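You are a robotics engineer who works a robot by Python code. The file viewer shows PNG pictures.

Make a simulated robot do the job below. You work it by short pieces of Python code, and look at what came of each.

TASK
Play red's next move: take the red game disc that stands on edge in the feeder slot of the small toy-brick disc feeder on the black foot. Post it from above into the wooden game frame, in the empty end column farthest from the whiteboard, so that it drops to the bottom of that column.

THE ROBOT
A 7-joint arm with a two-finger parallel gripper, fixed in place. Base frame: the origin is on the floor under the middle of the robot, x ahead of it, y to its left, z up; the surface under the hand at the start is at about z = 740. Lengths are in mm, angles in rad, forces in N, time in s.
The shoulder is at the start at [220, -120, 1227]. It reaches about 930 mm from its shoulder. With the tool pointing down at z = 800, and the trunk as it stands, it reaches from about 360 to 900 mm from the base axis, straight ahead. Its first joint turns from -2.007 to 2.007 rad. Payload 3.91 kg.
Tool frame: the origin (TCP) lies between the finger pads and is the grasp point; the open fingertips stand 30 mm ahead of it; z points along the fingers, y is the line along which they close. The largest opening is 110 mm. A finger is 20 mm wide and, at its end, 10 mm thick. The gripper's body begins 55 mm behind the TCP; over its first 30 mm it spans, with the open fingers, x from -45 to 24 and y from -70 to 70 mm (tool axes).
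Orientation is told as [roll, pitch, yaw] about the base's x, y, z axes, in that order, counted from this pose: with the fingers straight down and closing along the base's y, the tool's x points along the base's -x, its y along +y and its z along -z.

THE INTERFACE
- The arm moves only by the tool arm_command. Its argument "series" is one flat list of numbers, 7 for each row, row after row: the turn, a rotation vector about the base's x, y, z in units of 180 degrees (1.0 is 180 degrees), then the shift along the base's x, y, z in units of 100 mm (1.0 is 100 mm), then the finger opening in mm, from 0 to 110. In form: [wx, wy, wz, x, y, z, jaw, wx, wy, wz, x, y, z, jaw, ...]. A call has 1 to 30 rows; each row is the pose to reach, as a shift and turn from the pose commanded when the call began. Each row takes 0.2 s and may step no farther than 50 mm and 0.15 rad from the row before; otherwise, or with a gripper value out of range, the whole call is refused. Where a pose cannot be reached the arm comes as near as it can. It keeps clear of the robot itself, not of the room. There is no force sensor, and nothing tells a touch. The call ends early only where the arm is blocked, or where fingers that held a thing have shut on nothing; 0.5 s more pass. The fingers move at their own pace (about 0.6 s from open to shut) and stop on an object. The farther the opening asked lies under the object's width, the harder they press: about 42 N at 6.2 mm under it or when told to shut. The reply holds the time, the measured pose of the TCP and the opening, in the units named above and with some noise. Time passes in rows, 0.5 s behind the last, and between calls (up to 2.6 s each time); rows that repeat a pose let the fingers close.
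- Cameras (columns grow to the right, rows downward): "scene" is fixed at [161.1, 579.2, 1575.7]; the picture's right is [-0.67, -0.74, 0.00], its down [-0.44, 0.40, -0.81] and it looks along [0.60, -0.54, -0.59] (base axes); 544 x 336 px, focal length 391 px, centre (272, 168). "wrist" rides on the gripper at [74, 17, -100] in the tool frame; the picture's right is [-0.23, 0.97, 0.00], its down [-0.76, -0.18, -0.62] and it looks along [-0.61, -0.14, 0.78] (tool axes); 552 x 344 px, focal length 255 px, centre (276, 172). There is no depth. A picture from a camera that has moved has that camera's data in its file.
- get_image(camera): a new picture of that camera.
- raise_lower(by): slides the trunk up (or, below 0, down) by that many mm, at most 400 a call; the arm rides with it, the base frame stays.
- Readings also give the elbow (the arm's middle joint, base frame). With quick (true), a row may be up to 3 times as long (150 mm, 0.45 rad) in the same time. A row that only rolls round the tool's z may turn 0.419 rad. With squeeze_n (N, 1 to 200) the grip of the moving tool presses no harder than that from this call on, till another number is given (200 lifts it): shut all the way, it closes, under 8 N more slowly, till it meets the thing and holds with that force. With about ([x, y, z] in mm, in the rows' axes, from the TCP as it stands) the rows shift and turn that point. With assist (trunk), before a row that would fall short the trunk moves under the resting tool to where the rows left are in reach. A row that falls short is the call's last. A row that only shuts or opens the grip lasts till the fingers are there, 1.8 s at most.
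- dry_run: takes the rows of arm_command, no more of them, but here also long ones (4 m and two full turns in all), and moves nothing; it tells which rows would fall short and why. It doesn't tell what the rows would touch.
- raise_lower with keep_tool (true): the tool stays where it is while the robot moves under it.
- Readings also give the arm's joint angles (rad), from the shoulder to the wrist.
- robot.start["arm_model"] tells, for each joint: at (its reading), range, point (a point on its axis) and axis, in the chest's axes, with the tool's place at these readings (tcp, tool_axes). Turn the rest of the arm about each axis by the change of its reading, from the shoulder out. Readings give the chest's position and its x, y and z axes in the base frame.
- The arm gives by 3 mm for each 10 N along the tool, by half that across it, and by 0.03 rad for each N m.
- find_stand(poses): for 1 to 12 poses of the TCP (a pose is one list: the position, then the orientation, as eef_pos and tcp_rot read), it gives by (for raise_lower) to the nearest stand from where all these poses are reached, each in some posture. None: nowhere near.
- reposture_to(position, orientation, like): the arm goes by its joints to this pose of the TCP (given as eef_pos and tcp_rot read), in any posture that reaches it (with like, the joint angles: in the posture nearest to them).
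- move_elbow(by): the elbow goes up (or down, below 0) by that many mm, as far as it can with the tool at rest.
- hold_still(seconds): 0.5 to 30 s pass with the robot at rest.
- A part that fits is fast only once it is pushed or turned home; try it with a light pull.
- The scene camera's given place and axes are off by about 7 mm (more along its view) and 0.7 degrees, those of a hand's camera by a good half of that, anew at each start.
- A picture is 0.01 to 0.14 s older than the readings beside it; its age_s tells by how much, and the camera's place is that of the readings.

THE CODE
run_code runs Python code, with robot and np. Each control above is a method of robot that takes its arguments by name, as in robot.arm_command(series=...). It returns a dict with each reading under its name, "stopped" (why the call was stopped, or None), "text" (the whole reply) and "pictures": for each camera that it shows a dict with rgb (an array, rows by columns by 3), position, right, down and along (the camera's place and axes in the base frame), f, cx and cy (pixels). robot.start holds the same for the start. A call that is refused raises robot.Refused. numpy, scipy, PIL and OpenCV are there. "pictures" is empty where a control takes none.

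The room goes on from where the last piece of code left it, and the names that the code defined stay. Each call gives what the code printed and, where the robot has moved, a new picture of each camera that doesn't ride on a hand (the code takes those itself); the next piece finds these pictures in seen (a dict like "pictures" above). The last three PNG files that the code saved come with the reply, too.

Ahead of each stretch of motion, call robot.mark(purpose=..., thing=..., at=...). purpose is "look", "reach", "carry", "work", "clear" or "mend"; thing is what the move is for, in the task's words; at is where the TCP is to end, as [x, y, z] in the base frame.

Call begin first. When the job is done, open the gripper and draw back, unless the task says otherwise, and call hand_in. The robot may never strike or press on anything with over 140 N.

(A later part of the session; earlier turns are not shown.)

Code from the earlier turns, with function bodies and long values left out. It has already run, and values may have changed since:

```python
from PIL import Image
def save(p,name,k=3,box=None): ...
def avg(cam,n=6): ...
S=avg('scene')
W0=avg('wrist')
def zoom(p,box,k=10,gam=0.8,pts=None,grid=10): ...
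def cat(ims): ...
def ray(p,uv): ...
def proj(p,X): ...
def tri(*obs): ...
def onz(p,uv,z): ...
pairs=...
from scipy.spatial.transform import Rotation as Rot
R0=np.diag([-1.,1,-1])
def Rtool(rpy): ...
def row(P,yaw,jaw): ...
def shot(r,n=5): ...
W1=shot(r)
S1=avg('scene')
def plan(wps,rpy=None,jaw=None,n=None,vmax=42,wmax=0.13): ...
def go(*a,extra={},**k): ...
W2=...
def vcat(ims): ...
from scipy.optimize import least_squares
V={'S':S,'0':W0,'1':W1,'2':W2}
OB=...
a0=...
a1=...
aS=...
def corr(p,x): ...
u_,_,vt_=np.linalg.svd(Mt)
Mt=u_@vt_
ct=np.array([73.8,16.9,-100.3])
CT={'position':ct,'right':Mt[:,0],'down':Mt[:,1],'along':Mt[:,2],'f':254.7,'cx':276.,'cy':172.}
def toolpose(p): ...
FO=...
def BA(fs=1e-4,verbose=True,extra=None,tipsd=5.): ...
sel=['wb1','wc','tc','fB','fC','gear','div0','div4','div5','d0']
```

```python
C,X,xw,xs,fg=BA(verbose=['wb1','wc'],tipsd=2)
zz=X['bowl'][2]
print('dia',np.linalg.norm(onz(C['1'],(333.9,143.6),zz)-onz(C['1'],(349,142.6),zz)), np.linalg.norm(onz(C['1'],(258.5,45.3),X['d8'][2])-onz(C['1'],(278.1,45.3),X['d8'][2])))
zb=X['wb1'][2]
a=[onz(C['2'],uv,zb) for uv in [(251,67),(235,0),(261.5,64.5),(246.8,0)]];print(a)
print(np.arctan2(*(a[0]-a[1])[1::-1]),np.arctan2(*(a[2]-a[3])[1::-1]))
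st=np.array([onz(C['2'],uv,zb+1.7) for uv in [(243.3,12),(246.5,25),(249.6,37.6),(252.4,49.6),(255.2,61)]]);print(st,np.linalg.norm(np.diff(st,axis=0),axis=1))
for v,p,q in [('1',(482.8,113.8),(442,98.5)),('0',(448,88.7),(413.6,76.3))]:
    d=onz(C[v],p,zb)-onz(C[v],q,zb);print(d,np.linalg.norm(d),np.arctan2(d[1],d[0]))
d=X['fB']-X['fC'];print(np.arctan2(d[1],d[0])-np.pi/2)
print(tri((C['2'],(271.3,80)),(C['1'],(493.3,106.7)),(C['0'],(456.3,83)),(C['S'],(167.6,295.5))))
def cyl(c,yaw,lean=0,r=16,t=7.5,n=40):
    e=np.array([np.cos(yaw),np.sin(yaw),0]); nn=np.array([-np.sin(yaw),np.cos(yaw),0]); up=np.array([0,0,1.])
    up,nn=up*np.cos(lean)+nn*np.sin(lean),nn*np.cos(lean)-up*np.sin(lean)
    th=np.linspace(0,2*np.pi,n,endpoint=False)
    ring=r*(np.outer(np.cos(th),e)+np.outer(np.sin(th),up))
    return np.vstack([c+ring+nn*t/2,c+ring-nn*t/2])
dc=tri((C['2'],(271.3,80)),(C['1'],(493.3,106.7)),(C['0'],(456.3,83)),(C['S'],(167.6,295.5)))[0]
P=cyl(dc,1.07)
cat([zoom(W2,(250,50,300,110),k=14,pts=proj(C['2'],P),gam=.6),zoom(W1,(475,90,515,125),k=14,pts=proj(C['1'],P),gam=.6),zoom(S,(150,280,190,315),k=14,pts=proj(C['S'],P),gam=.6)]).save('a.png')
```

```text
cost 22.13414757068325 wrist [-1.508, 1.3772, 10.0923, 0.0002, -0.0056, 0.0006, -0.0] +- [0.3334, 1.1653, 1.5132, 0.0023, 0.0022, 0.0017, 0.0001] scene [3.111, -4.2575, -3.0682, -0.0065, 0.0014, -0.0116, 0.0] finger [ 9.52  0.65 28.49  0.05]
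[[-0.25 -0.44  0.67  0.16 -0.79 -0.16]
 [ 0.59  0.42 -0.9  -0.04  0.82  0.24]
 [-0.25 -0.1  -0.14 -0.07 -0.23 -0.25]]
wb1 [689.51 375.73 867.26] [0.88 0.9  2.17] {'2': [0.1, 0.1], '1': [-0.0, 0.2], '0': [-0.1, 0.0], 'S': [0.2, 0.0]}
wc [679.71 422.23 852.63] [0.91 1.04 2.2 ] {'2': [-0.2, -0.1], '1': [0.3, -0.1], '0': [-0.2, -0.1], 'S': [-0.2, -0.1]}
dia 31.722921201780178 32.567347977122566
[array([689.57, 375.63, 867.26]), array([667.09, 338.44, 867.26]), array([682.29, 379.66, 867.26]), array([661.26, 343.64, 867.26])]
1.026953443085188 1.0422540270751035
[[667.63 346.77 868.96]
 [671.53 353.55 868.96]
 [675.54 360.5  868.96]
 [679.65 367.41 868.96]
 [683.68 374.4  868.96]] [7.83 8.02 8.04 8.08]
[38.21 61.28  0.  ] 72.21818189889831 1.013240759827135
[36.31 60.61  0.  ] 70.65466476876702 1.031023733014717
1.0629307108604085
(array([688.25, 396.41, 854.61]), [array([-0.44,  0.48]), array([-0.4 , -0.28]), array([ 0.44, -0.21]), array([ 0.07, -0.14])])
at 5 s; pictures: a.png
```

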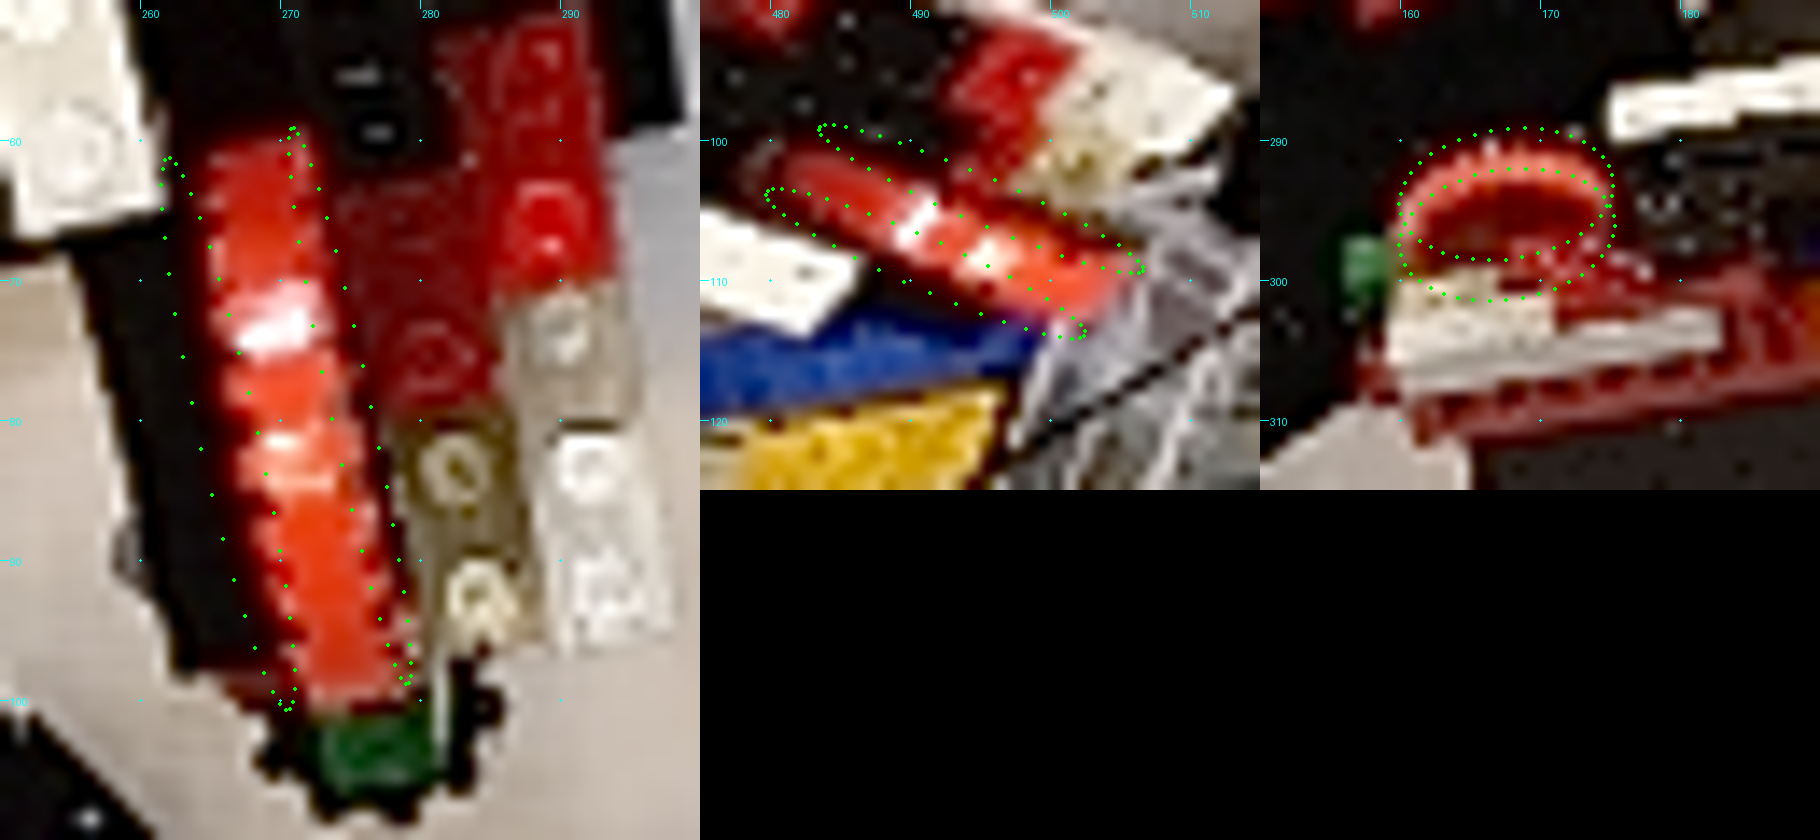

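```python
from scipy.spatial import ConvexHull
OUT={'2':[(264.7,62),(265.3,72),(267,81),(269,90),(271.3,99),(272,60.8),(273.5,70),(275.5,80),(277.3,90),(279,98.5),(268.3,59.7),(275.2,100.2)],
'1':[(479.3,101.8),(504.5,111),(487,101.8),(497,105.3),(486,107),(496,111.3)],
'S':[(168,290.3),(159.8,297),(175,296),(162,292.7),(173,291.7)]}
def fitdisc(OUT,C,x0):
    def res(x):
        P=cyl(x[:3],x[3],x[4],x[5],x[6],120);o=[]
        for v,uv in OUT.items():
            h=ConvexHull(proj(C[v],P)).equations; o+=list((np.array(uv)@h[:,:2].T+h[:,2]).max(1)/0.3)
        return np.r_[o,(x[3]-x0[3])/.04,x[4]/.05,(x[5]-16)/.3,(x[6]-6.5)/1]
    s=least_squares(res,x0,x_scale=[1,1,1,.03,.03,1,1]);print(np.round(s.x,3).tolist(),s.cost,np.sqrt(np.diag(np.linalg.inv(s.jac.T@s.jac))));return s.x
D=fitdisc(OUT,C,[688,397,850,1.045,0,16,6.5])
P=cyl(D[:3],*D[3:])
cat([zoom(W2,(250,50,300,110),k=14,pts=proj(C['2'],P),gam=.45),zoom(W1,(475,90,515,125),k=14,pts=proj(C['1'],P),gam=.45),zoom(S,(150,280,190,315),k=14,pts=proj(C['S'],P),gam=.45)]).save('a.png')
e=np.array([np.cos(1.045),np.sin(1.045),0]);nn=np.array([-e[1],e[0],0]);B=np.array([e,nn,[0,0,1]])
for nme,ob in {'green':[('2',(277,103)),('S',(157.5,298.5)),('0',(467.5,82.8))],'tan':[('2',(283.5,88)),('1',(501.7,101.5)),('0',(464,78.8)),('S',(163.5,300.5))],'wc':list(OB['wc'].items()),'wb1':list(OB['wb1'].items()),'wbfar':[('1',(442,98.5)),('0',(413.6,76.3)),('S',(205,281.8))]}.items():
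    Q,r_=tri(*[(C[v],uv) for v,uv in ob]);print(nme,B@(Q-D[:3]),r_)
```

```text
[688.443, 397.323, 852.072, 1.026, 0.055, 16.342, 6.062] 33.93370632257815 [0.17 0.19 0.48 0.01 0.01 0.13 0.37]
green [20.45  2.47  0.04] [array([ 1.97, -0.73]), array([0.16, 0.3 ]), array([-0.52,  1.47])]
tan [ 8.36  8.96 -0.27] [array([ 0.11, -0.28]), array([0.03, 0.16]), array([-0.06, -0.05]), array([-0.1,  0. ])]
wc [17.01 20.09  0.71] [array([-0.13, -0.17]), array([ 0.28, -0.14]), array([-0.2 , -0.07]), array([-0.15, -0.1 ])]
wb1 [-17.98 -11.76  15.09] [array([0.22, 0.22]), array([0.04, 0.18]), array([-0.09,  0.02]), array([0.11, 0.07])]
wbfar [-84.09 -12.08   9.1 ] [array([0.29, 1.4 ]), array([0.27, 0.4 ]), array([0.85, 0.97])]
at 5 s; pictures: a.png
```

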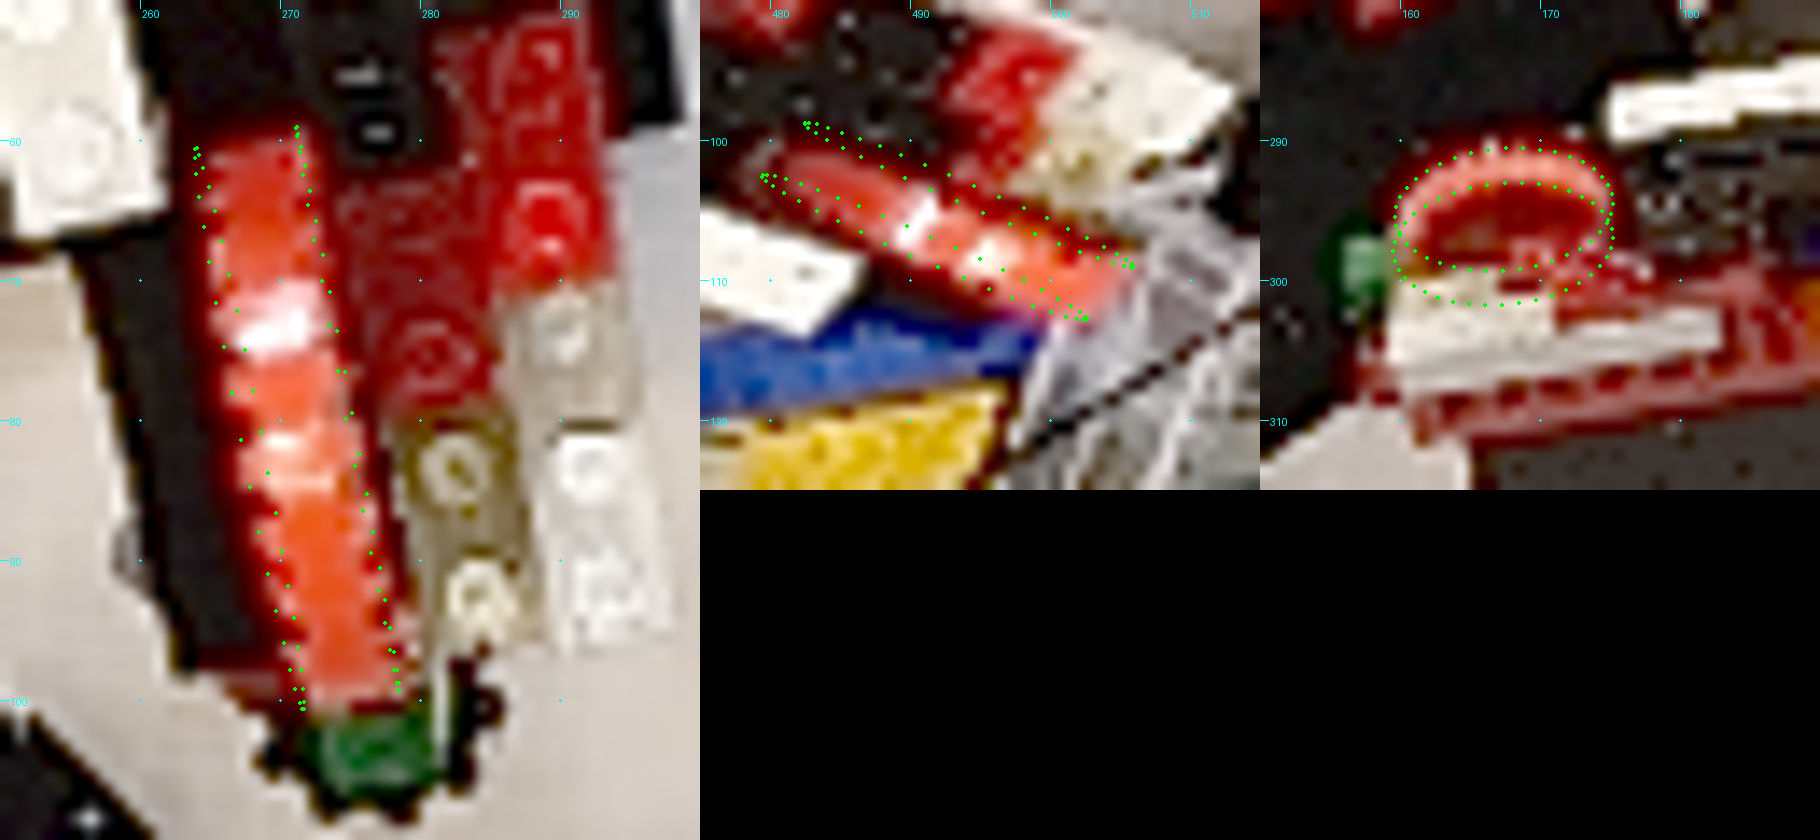

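```python
robot.mark(purpose='reach',thing='red game disc in the feeder slot',at=[688.5,397,885])
r=go([[688.6,396.8,908]],[0,0,1.042],24,n=5)
W3=shot(r); V['3']=W3; S3=avg('scene')
t,R=toolpose(W3); print(t,np.round(Rot.from_matrix(R@R0).as_euler('xyz'),4).tolist())
c3=corr(W3,xw)
zoom(W3,(215,50,345,180),k=9,pts=proj(c3,P),gam=.6).save('a.png')
zoom(S3,(135,250,220,330),k=10,gam=.6).save('b.png'); save(W3,'w.png')
```

```text
None t: 6.8
eef_pos: [689.8, 396.6, 906.8]
tcp_rot: [-0.004, 0.003, 1.041]
opening: 25.4
joint angles: [-0.688, 1.262, 0.429, 0.763, -0.447, 1.185, -0.037]
elbow: [500.9, 132.3, 1209.4]
joints allow a turn about the tool's z of: [3.316, -3.142]
trunk travel left (down, up): [-702.0, 288.0]
chest position: [220.7, 0.1, 1126.5]
chest axes: [[1.0, 0.0, -0.0011], [0.0, 1.0, -0.0003], [0.0011, 0.0003, 1.0]]
[688.63 396.78 908.22] [-0.0027, 0.0044, 1.042]
at 7 s; pictures: scene, a.png, b.png, w.png
```

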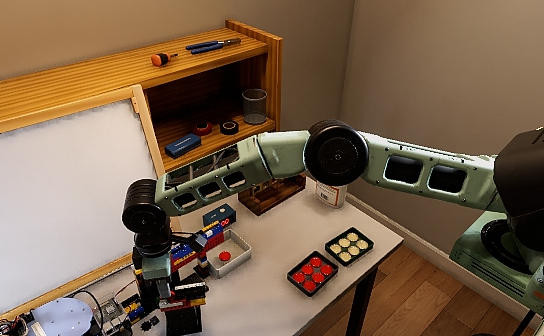

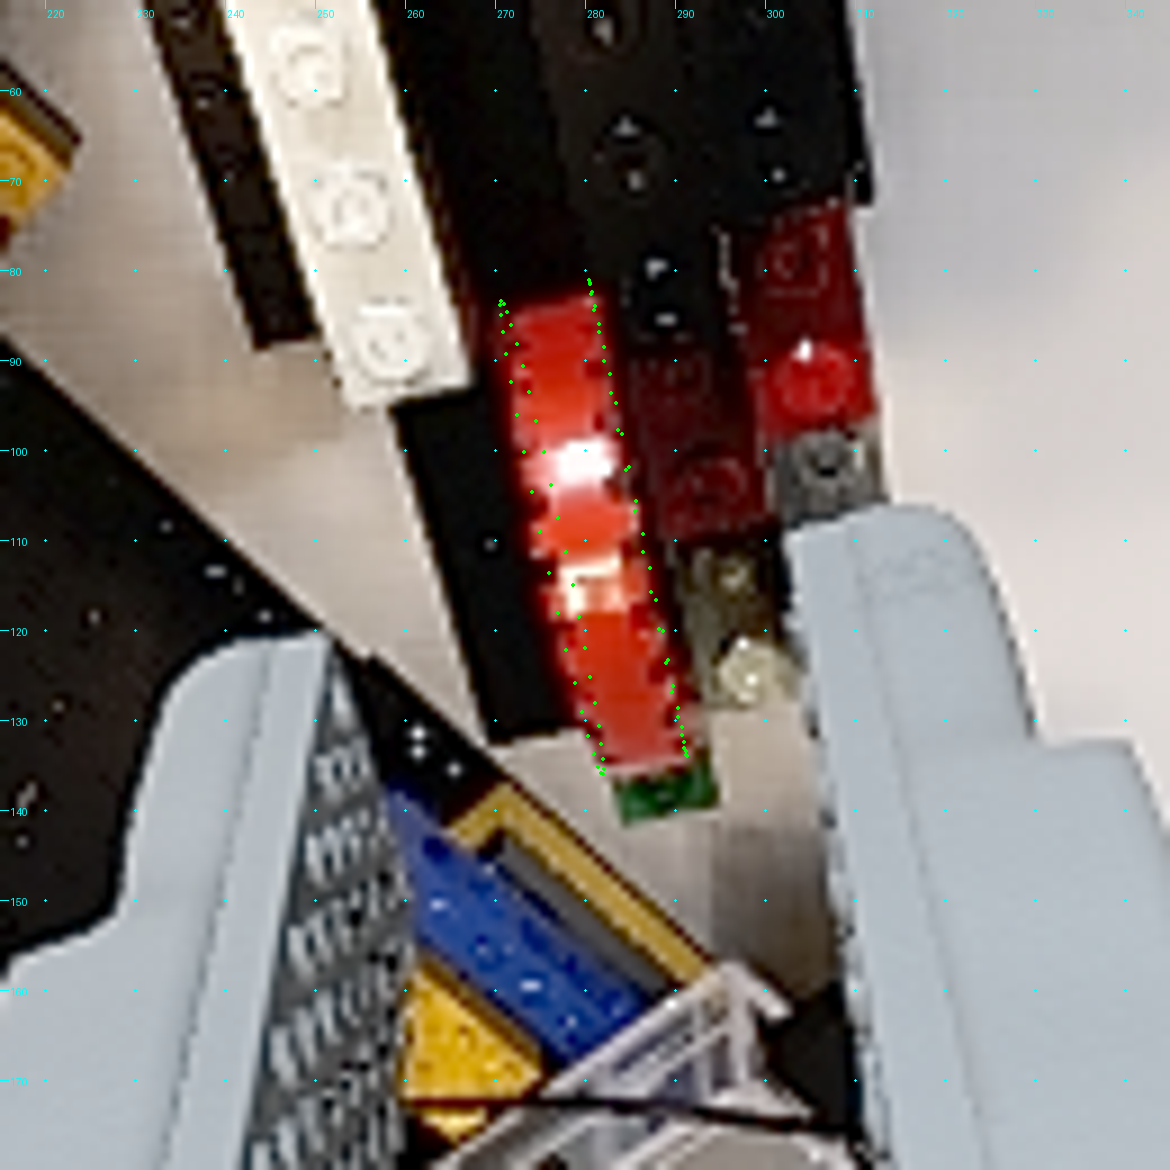

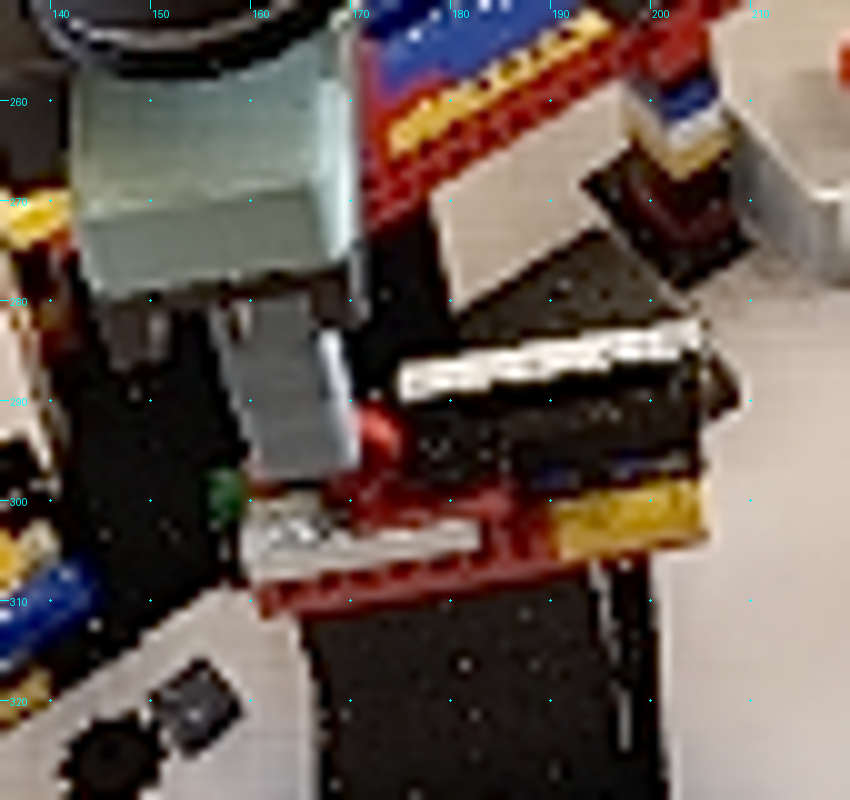

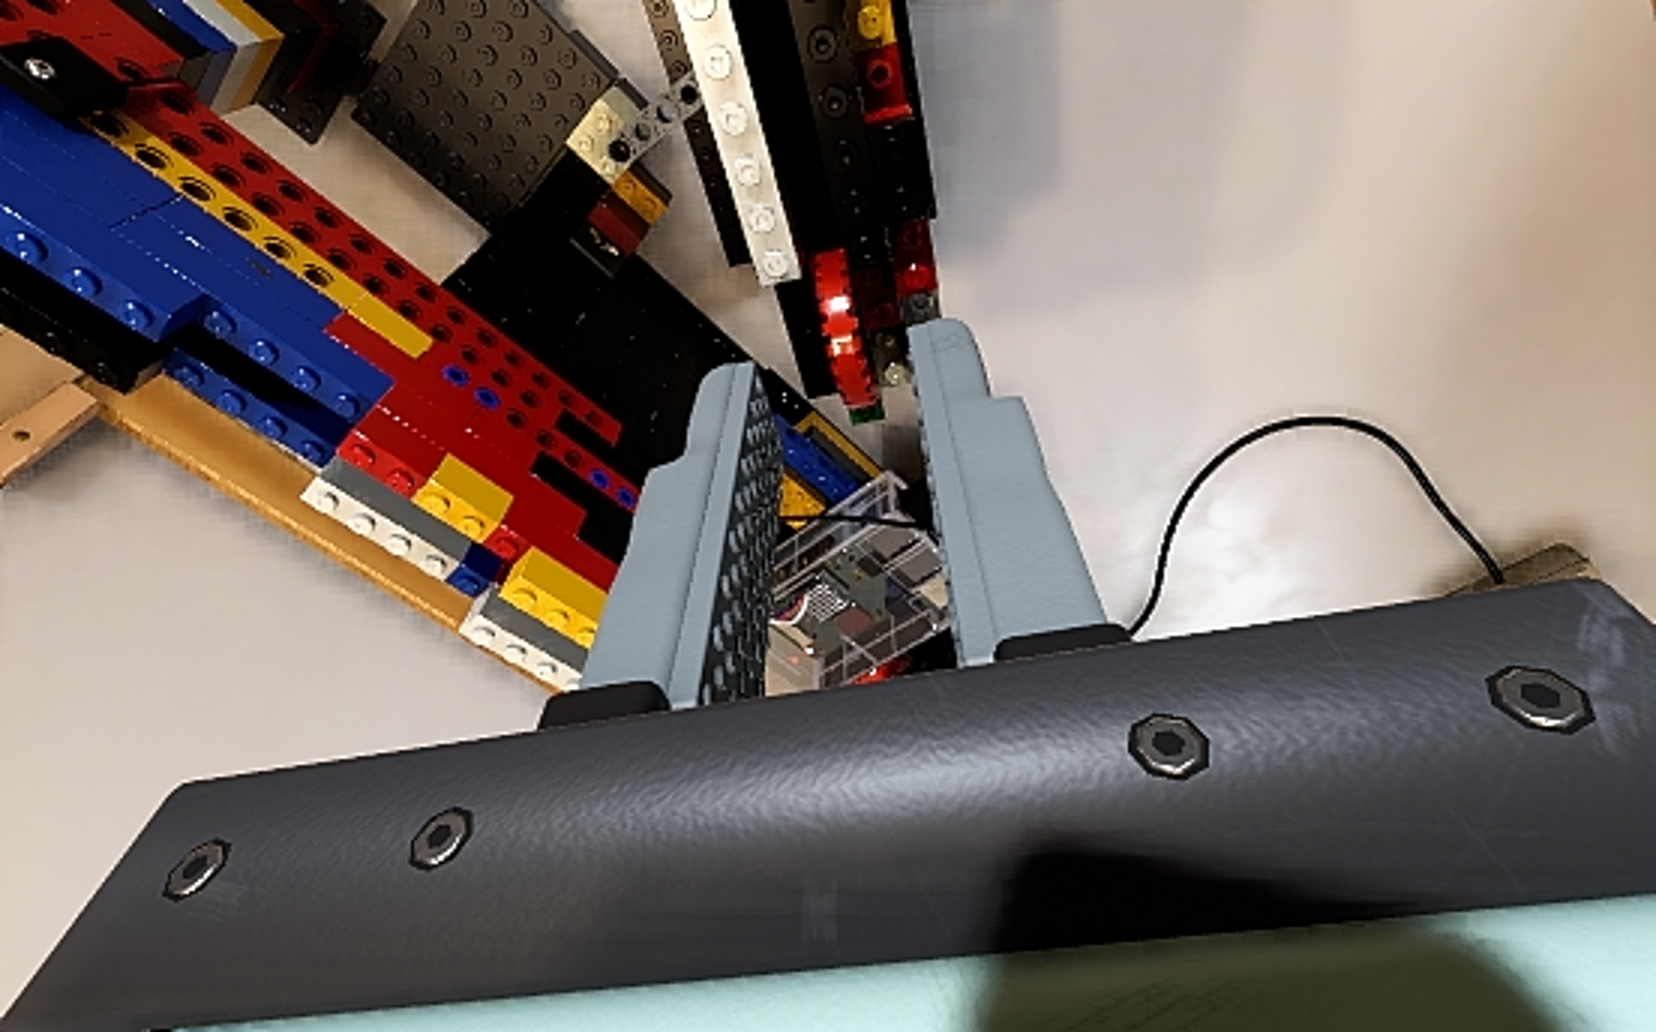

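```python
OB['wb1']['3']=(253.5,95.7); OB['fB']['3']=(312.2,72.7); OB['fC']['3']=(243.3,89); OB['wbscrew']['3']=(7.2,145); OB['grey']['3']=(117,38.3)
OB['wb2']={'2':(261.8,64.6),'3':(267.5,92.5),'1':(486.3,108.7),'0':(450.8,84.3)}
OB['green']={'2':(277.3,106.3),'3':(289.5,140.8),'S':(155.8,298.7)}
OB['tanstud']={'2':(284.2,92.8),'3':(298.3,124.8)}
OB['blk']={'2':(262.5,98.3),'3':(269.3,133)}
OB['pin1']={'2':(172.9,90.6),'3':(151.7,125.2)}; OB['pin2']={'2':(180.1,97),'3':(162.3,132.7)}
OB['ybr']={'2':(172.6,108.1),'3':(149.3,151.7)}
FO+=[(25.4,1,-1,(251.6,120)),(25.4,1,1,(302,109.1))]
C,X,xw,xs,fg=BA(verbose=['wb1','wb2','wc','green','tanstud','blk','div4','div5','tc'],tipsd=2)
OUT['3']=[(271.3,86),(272.7,100),(274.7,111),(277.5,122),(281.3,134),(281.8,84),(284.2,100),(286.5,111),(289.3,123),(291.3,133),(276.5,83.5),(286.5,135.8)]
OUT['1']=[(479.3,101.8),(504.5,111),(486,107),(496,111.3)]
D=fitdisc(OUT,C,[688,397,850,1.045,0,16,6.5])
def intool(c,Q):
    k=corr(CT,xw); M=np.stack([c['right'],c['down'],c['along']],1); N=np.stack([k['right'],k['down'],k['along']],1)
    return k['position']+N@M.T@(np.asarray(Q)-c['position'])
print('disc',intool(C['3'],D[:3]))
for k in ['wb2','wc','green','tanstud','blk']: print(k,intool(C['3'],X[k]))
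```

```text
cost 29.44492800172877 wrist [-1.5503, 1.4198, 9.9598, 0.0002, -0.0052, 0.0006, 0.0] +- [0.2803, 1.1625, 1.4818, 0.0021, 0.0019, 0.0017, 0.0001] scene [3.2733, -4.3054, -4.0448, -0.0066, 0.0011, -0.0115, 0.0] finger [ 9.53  0.69 28.43  0.06]
[[-0.37 -0.56  0.65  0.09 -0.95 -0.09]
 [ 0.58  0.31 -0.82 -0.01  0.62  0.28]
 [-0.25  0.21  0.34  0.08 -0.34 -0.31]
 [-0.08 -0.05 -0.53 -0.11  0.44 -0.11]]
wb1 [689.64 376.01 866.81] [0.69 0.69 2.08] {'2': [0.3, -0.1], '1': [-0.1, 0.1], '0': [-0.2, -0.0], 'S': [0.2, 0.0], '3': [-0.1, 0.2]}
wb2 [683.12 380.41 865.05] [0.68 0.72 2.15] {'2': [-0.3, 0.2], '3': [0.1, -0.1], '1': [0.2, -0.0], '0': [-0.1, -0.2]}
wc [679.96 422.63 852.15] [0.71 0.84 2.11] {'2': [-0.1, -0.1], '1': [0.2, -0.1], '0': [-0.2, -0.0], 'S': [-0.2, -0.1]}
green [700.93 419.16 849.76] [0.78 0.87 2.2 ] {'2': [0.2, -0.1], '3': [-0.1, 0.1], 'S': [0.0, 0.1]}
tanstud [687.63 412.96 851.99] [0.97 1.27 3.31] {'2': [-0.0, 0.0], '3': [0.0, -0.0]}
blk [704.27 402.96 855.42] [1.17 1.13 3.21] {'2': [-0.1, 0.0], '3': [0.1, -0.0]}
div4 [ 889.55 -143.69  922.73] [2.64 1.84 2.89] {'S': [-0.1, 0.0], '0': [-0.0, 0.0]}
div5 [ 889.39 -181.22  922.73] [2.68 2.   2.89] {'S': [-0.1, 0.2], '0': [-0.1, 0.1]}
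tc [ 491.31 -250.07  735.75] [1.38 2.26 2.74] {'0': [-0.0, -0.1], '1': [0.1, -0.1], 'S': [-0.1, -0.4]}
[688.802, 397.965, 851.411, 1.03, 0.042, 16.349, 6.016] 22.02682176214527 [0.16 0.18 0.47 0.01 0.01 0.1  0.24]
disc [-1.58  0.51 57.08]
wb2 [16.5  -3.47 43.53]
wc [-18.42  20.57  56.22]
green [-26.     0.72  58.64]
tanstud [-13.94   9.08  56.43]
blk [-13.67 -10.35  53.05]
at 7 s; pictures: none, as the robot has not moved
```

```python
r=go([[688.6,398.1,885]],[0,0,1.038],18,n=4)
W4=shot(r); V['4']=W4
P=cyl(D[:3],*D[3:]); c4=corr(W4,xw); print(intool(c4,D[:3]))
zoom(W4,(225,70,335,180),k=9,pts=proj(c4,P),gam=.6).save('a.png')
```

```text
None t: 8.1
eef_pos: [689.5, 398.6, 888.8]
tcp_rot: [0.001, 0.003, 1.034]
opening: 17.7
joint angles: [-0.698, 1.304, 0.424, 0.724, -0.445, 1.18, -0.037]
elbow: [497.8, 130.3, 1196.0]
joints allow a turn about the tool's z of: [3.316, -3.142]
trunk travel left (down, up): [-702.0, 288.0]
chest position: [220.4, -0.1, 1126.6]
chest axes: [[1.0, 0.0, -0.0008], [0.0, 1.0, -0.0001], [0.0008, 0.0001, 1.0]]
[ 1.29 -1.21 38.78]
at 8 s; pictures: scene, a.png
```

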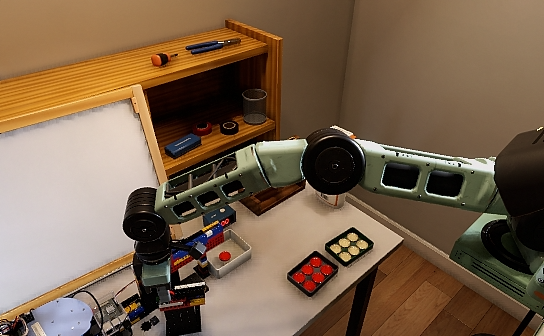

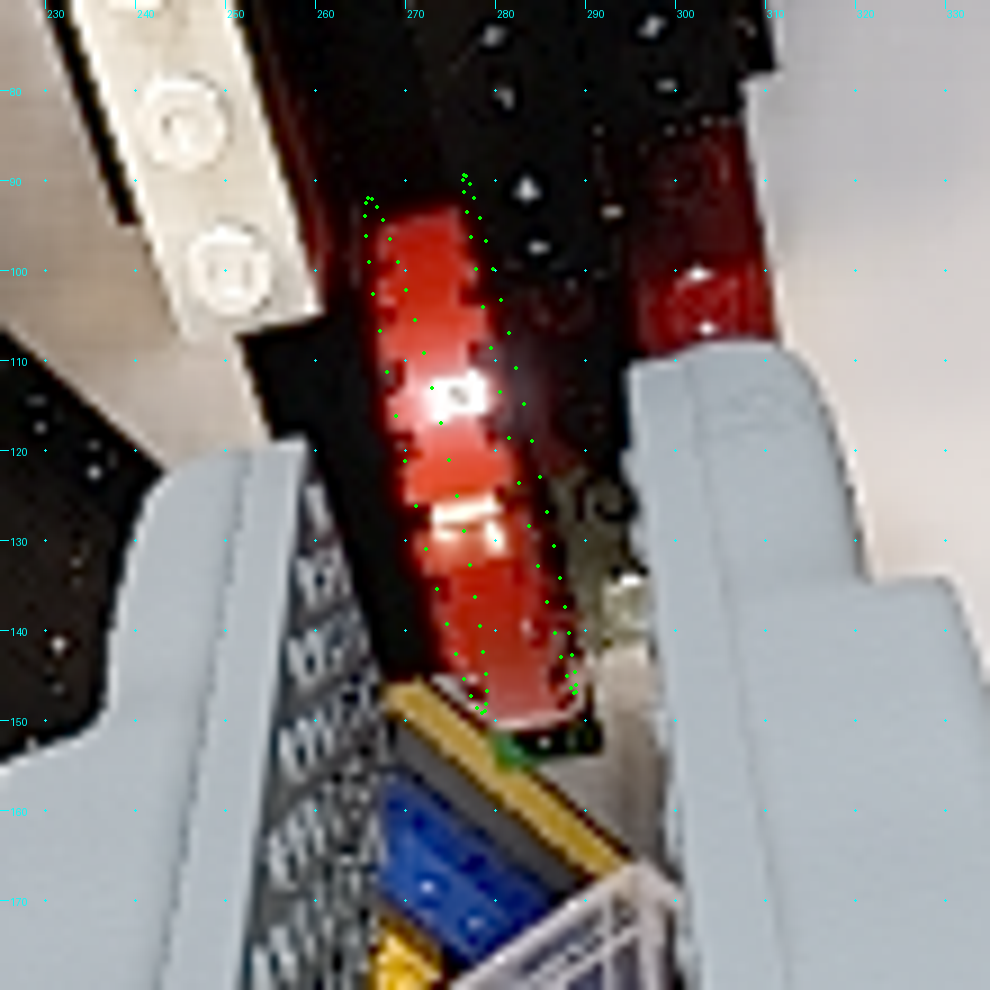

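```python
t,R=toolpose(W4); print(t,np.round(Rot.from_matrix(R@R0).as_euler('xyz'),4).tolist())
ks=['wb1','wb2','fB','fC','grey','pin1','pin2','ybr','tanstud','blk','green','wbscrew']
for k in ks: print(k,proj(c4,X[k]))
zoom(W4,(80,10,330,180),k=7,pts=proj(c4,[X[k] for k in ks]),gam=.6).save('a.png')
zoom(W3,(80,10,330,180),k=7,pts=proj(C['3'],[X[k] for k in ks]),gam=.6).save('b.png')
S4=avg('scene');cat([zoom(S3,(135,250,220,330),k=10,gam=.6),zoom(S4,(135,250,220,330),k=10,gam=.6)]).save('c.png')
```

```text
[688.47 399.87 890.18] [-0.0013, 0.0047, 1.0352]
wb1 [245.39 105.98]
wb2 [261.4  101.87]
fB [312.12  75.91]
fC [238.98  93.84]
grey [102.88  41.47]
pin1 [135.82 136.91]
pin2 [147.82 144.6 ]
ybr [131.46 167.42]
tanstud [296.77 135.8 ]
blk [264.85 145.08]
green [287.17 152.86]
wbscrew [-13.06 156.12]
at 8 s; pictures: a.png, b.png, c.png
```

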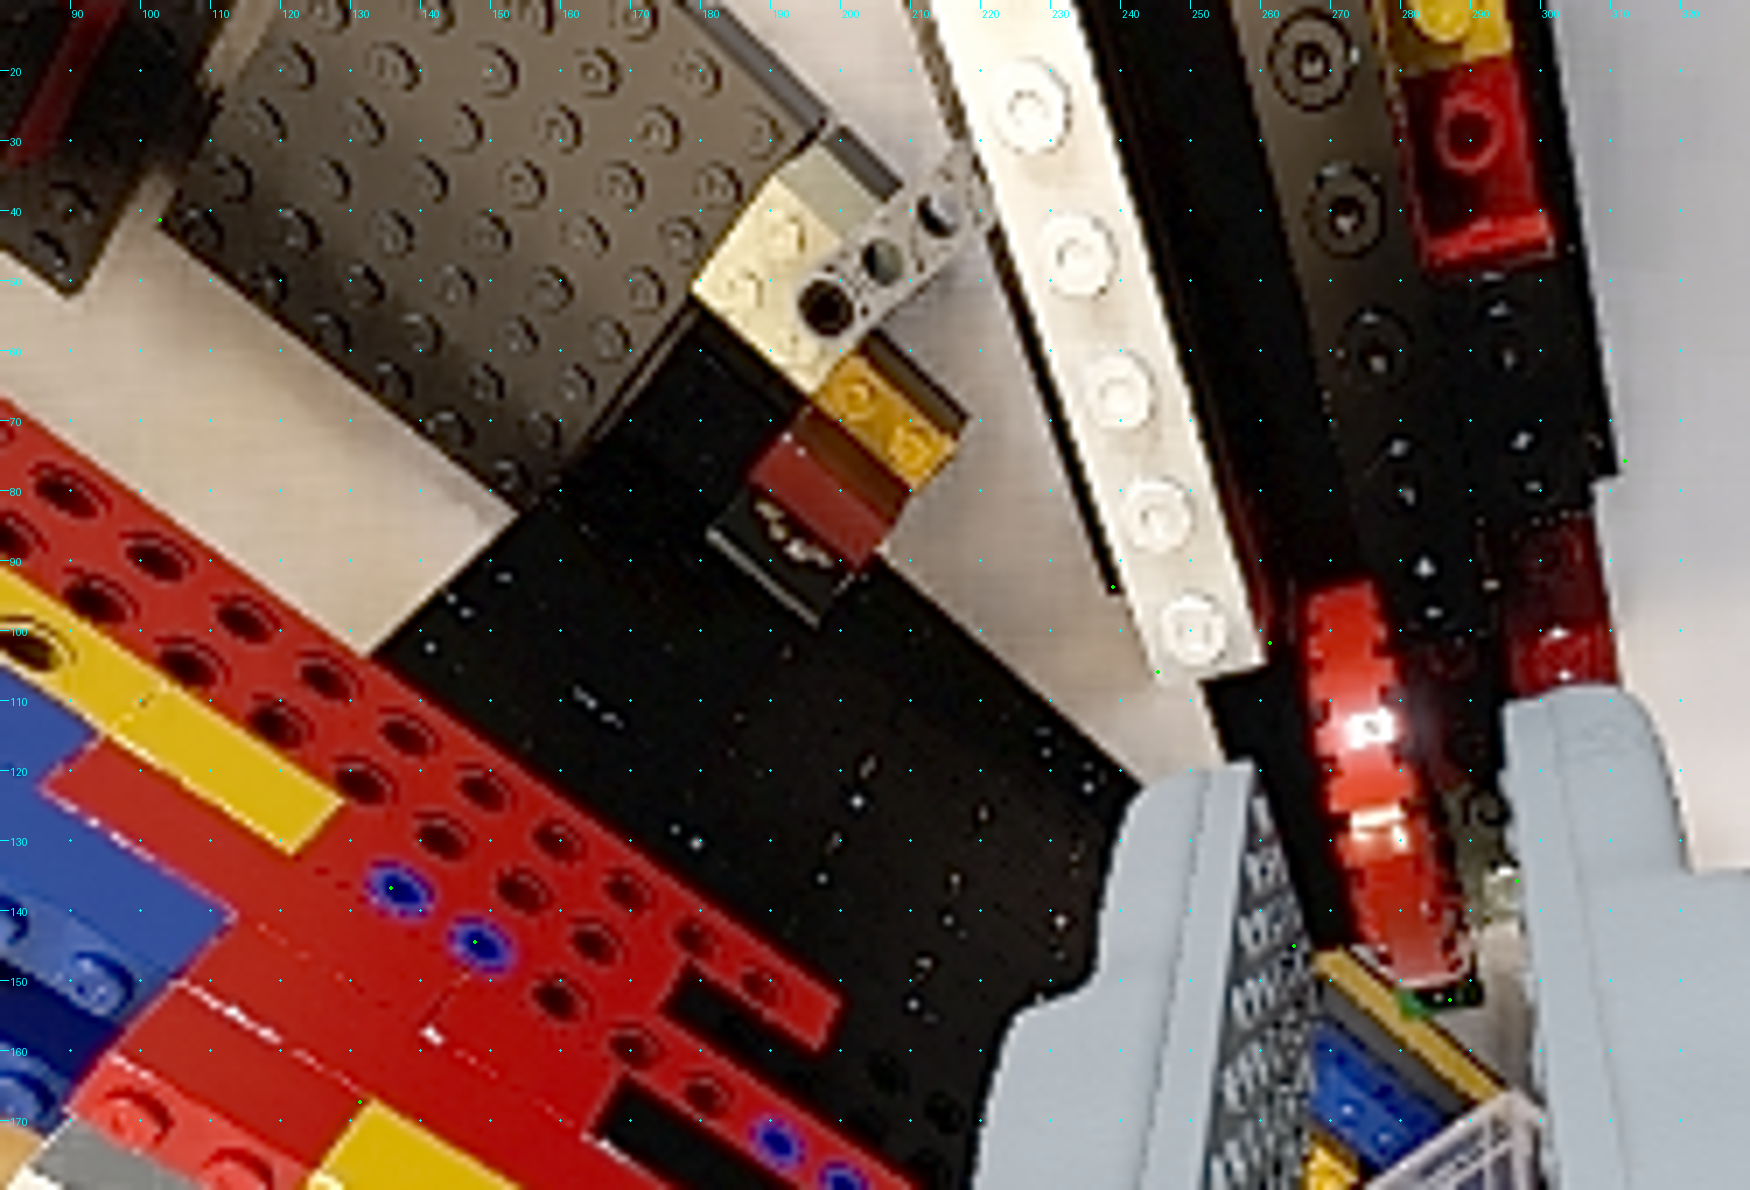

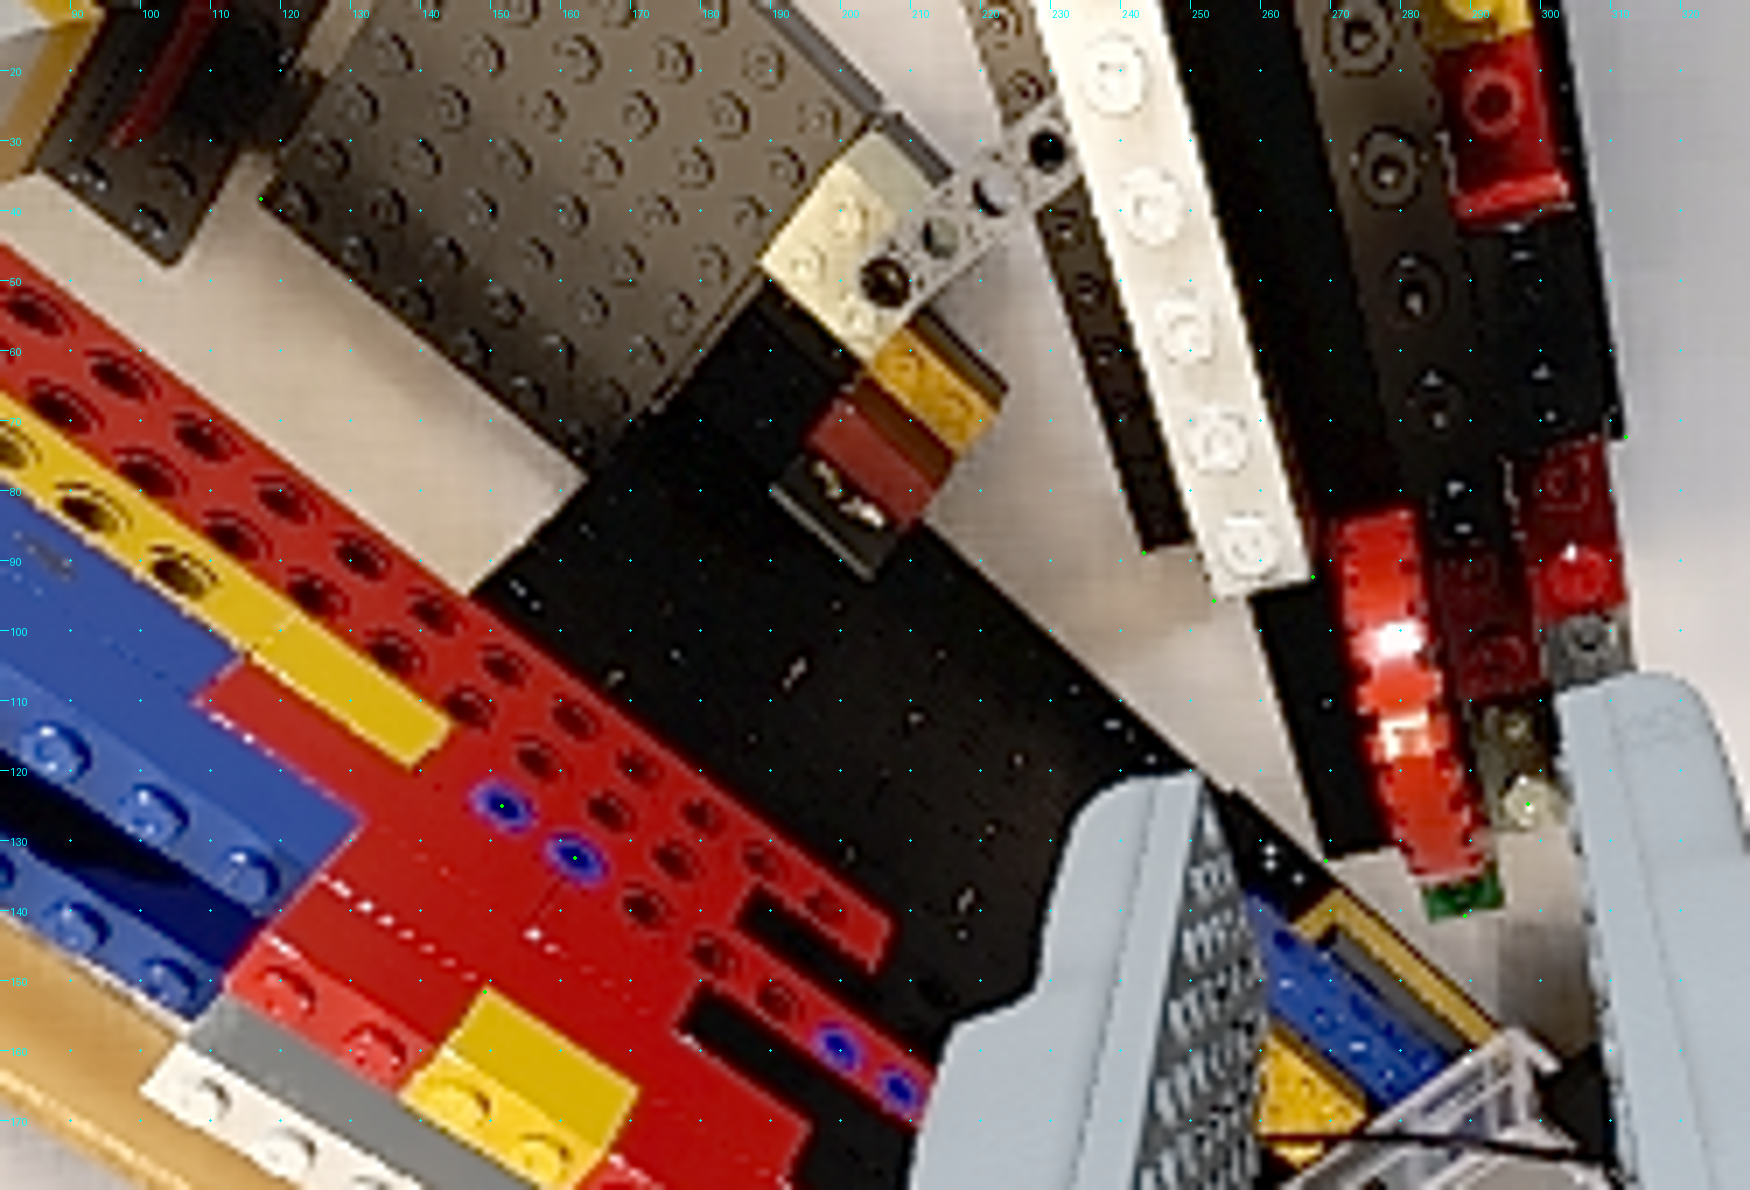

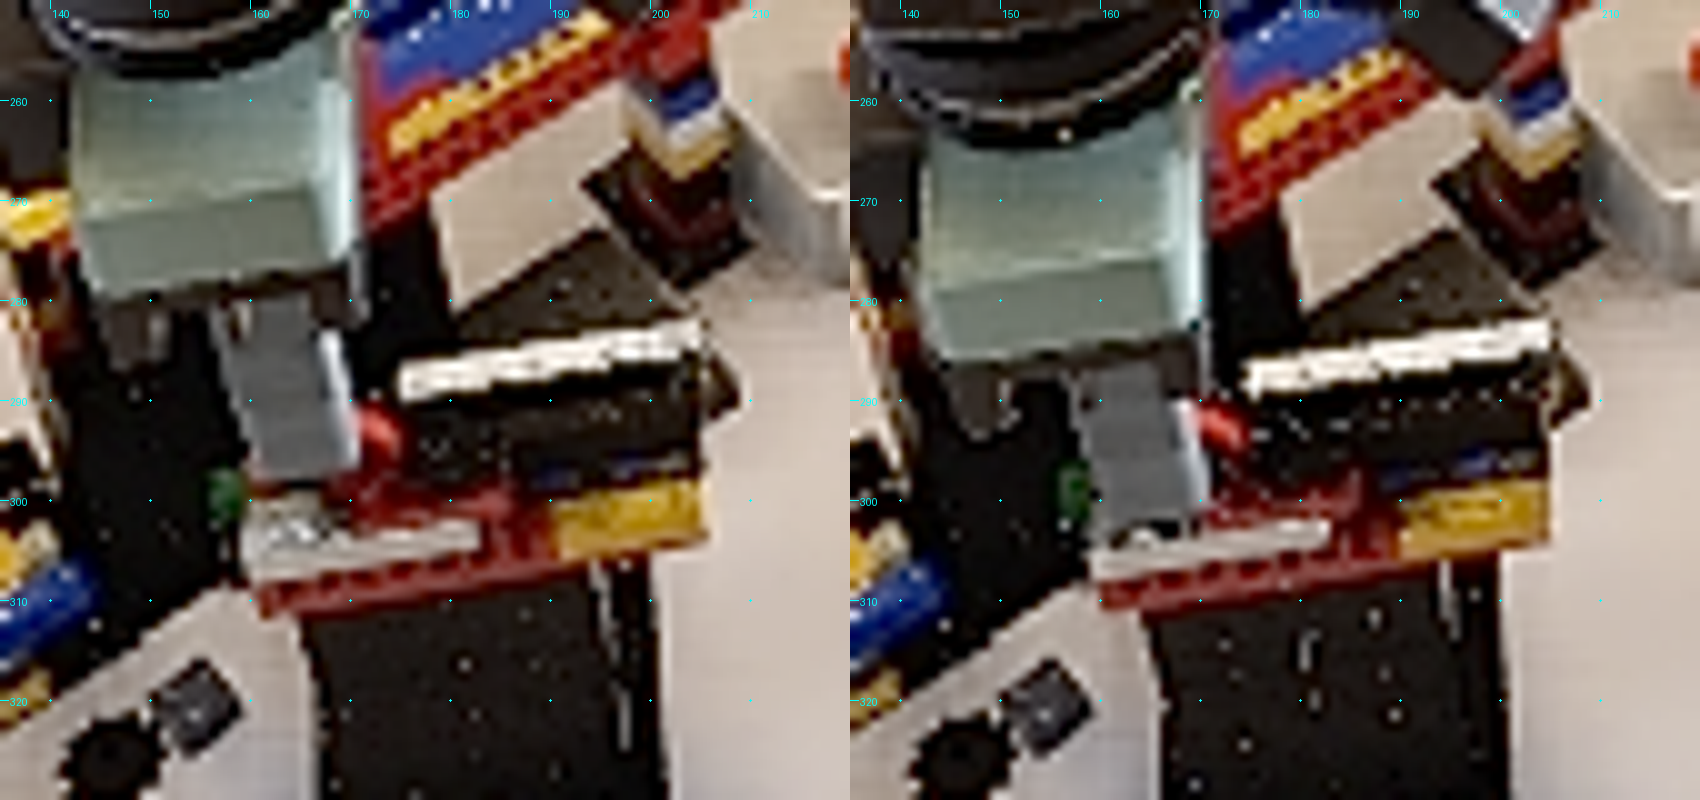

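```python
def br(p,g=5):
    q=dict(p); q['rgb']=np.clip(np.asarray(p['rgb'])*g,0,255); return q
Sa=dict(S); Sa['rgb']=(S['rgb']+S1['rgb'])/2
cat([zoom(br(Sa,7),(150,275,210,315),k=14,gam=.7),zoom(br(W1,7),(460,88,520,128),k=14,gam=.7)]).save('a.png')
cat([zoom(br(W2,7),(245,50,300,110),k=11,gam=.7),zoom(br(W3,7),(245,75,310,145),k=10,gam=.7),zoom(br(W4,7),(240,85,305,160),k=9,gam=.7)]).save('b.png')
cat([zoom(br(S3,4),(150,275,210,315),k=14,gam=.7),zoom(br(S4,4),(150,275,210,315),k=14,gam=.7)]).save('c.png')
```

```text
at 8 s; pictures: a.png, b.png, c.png
```

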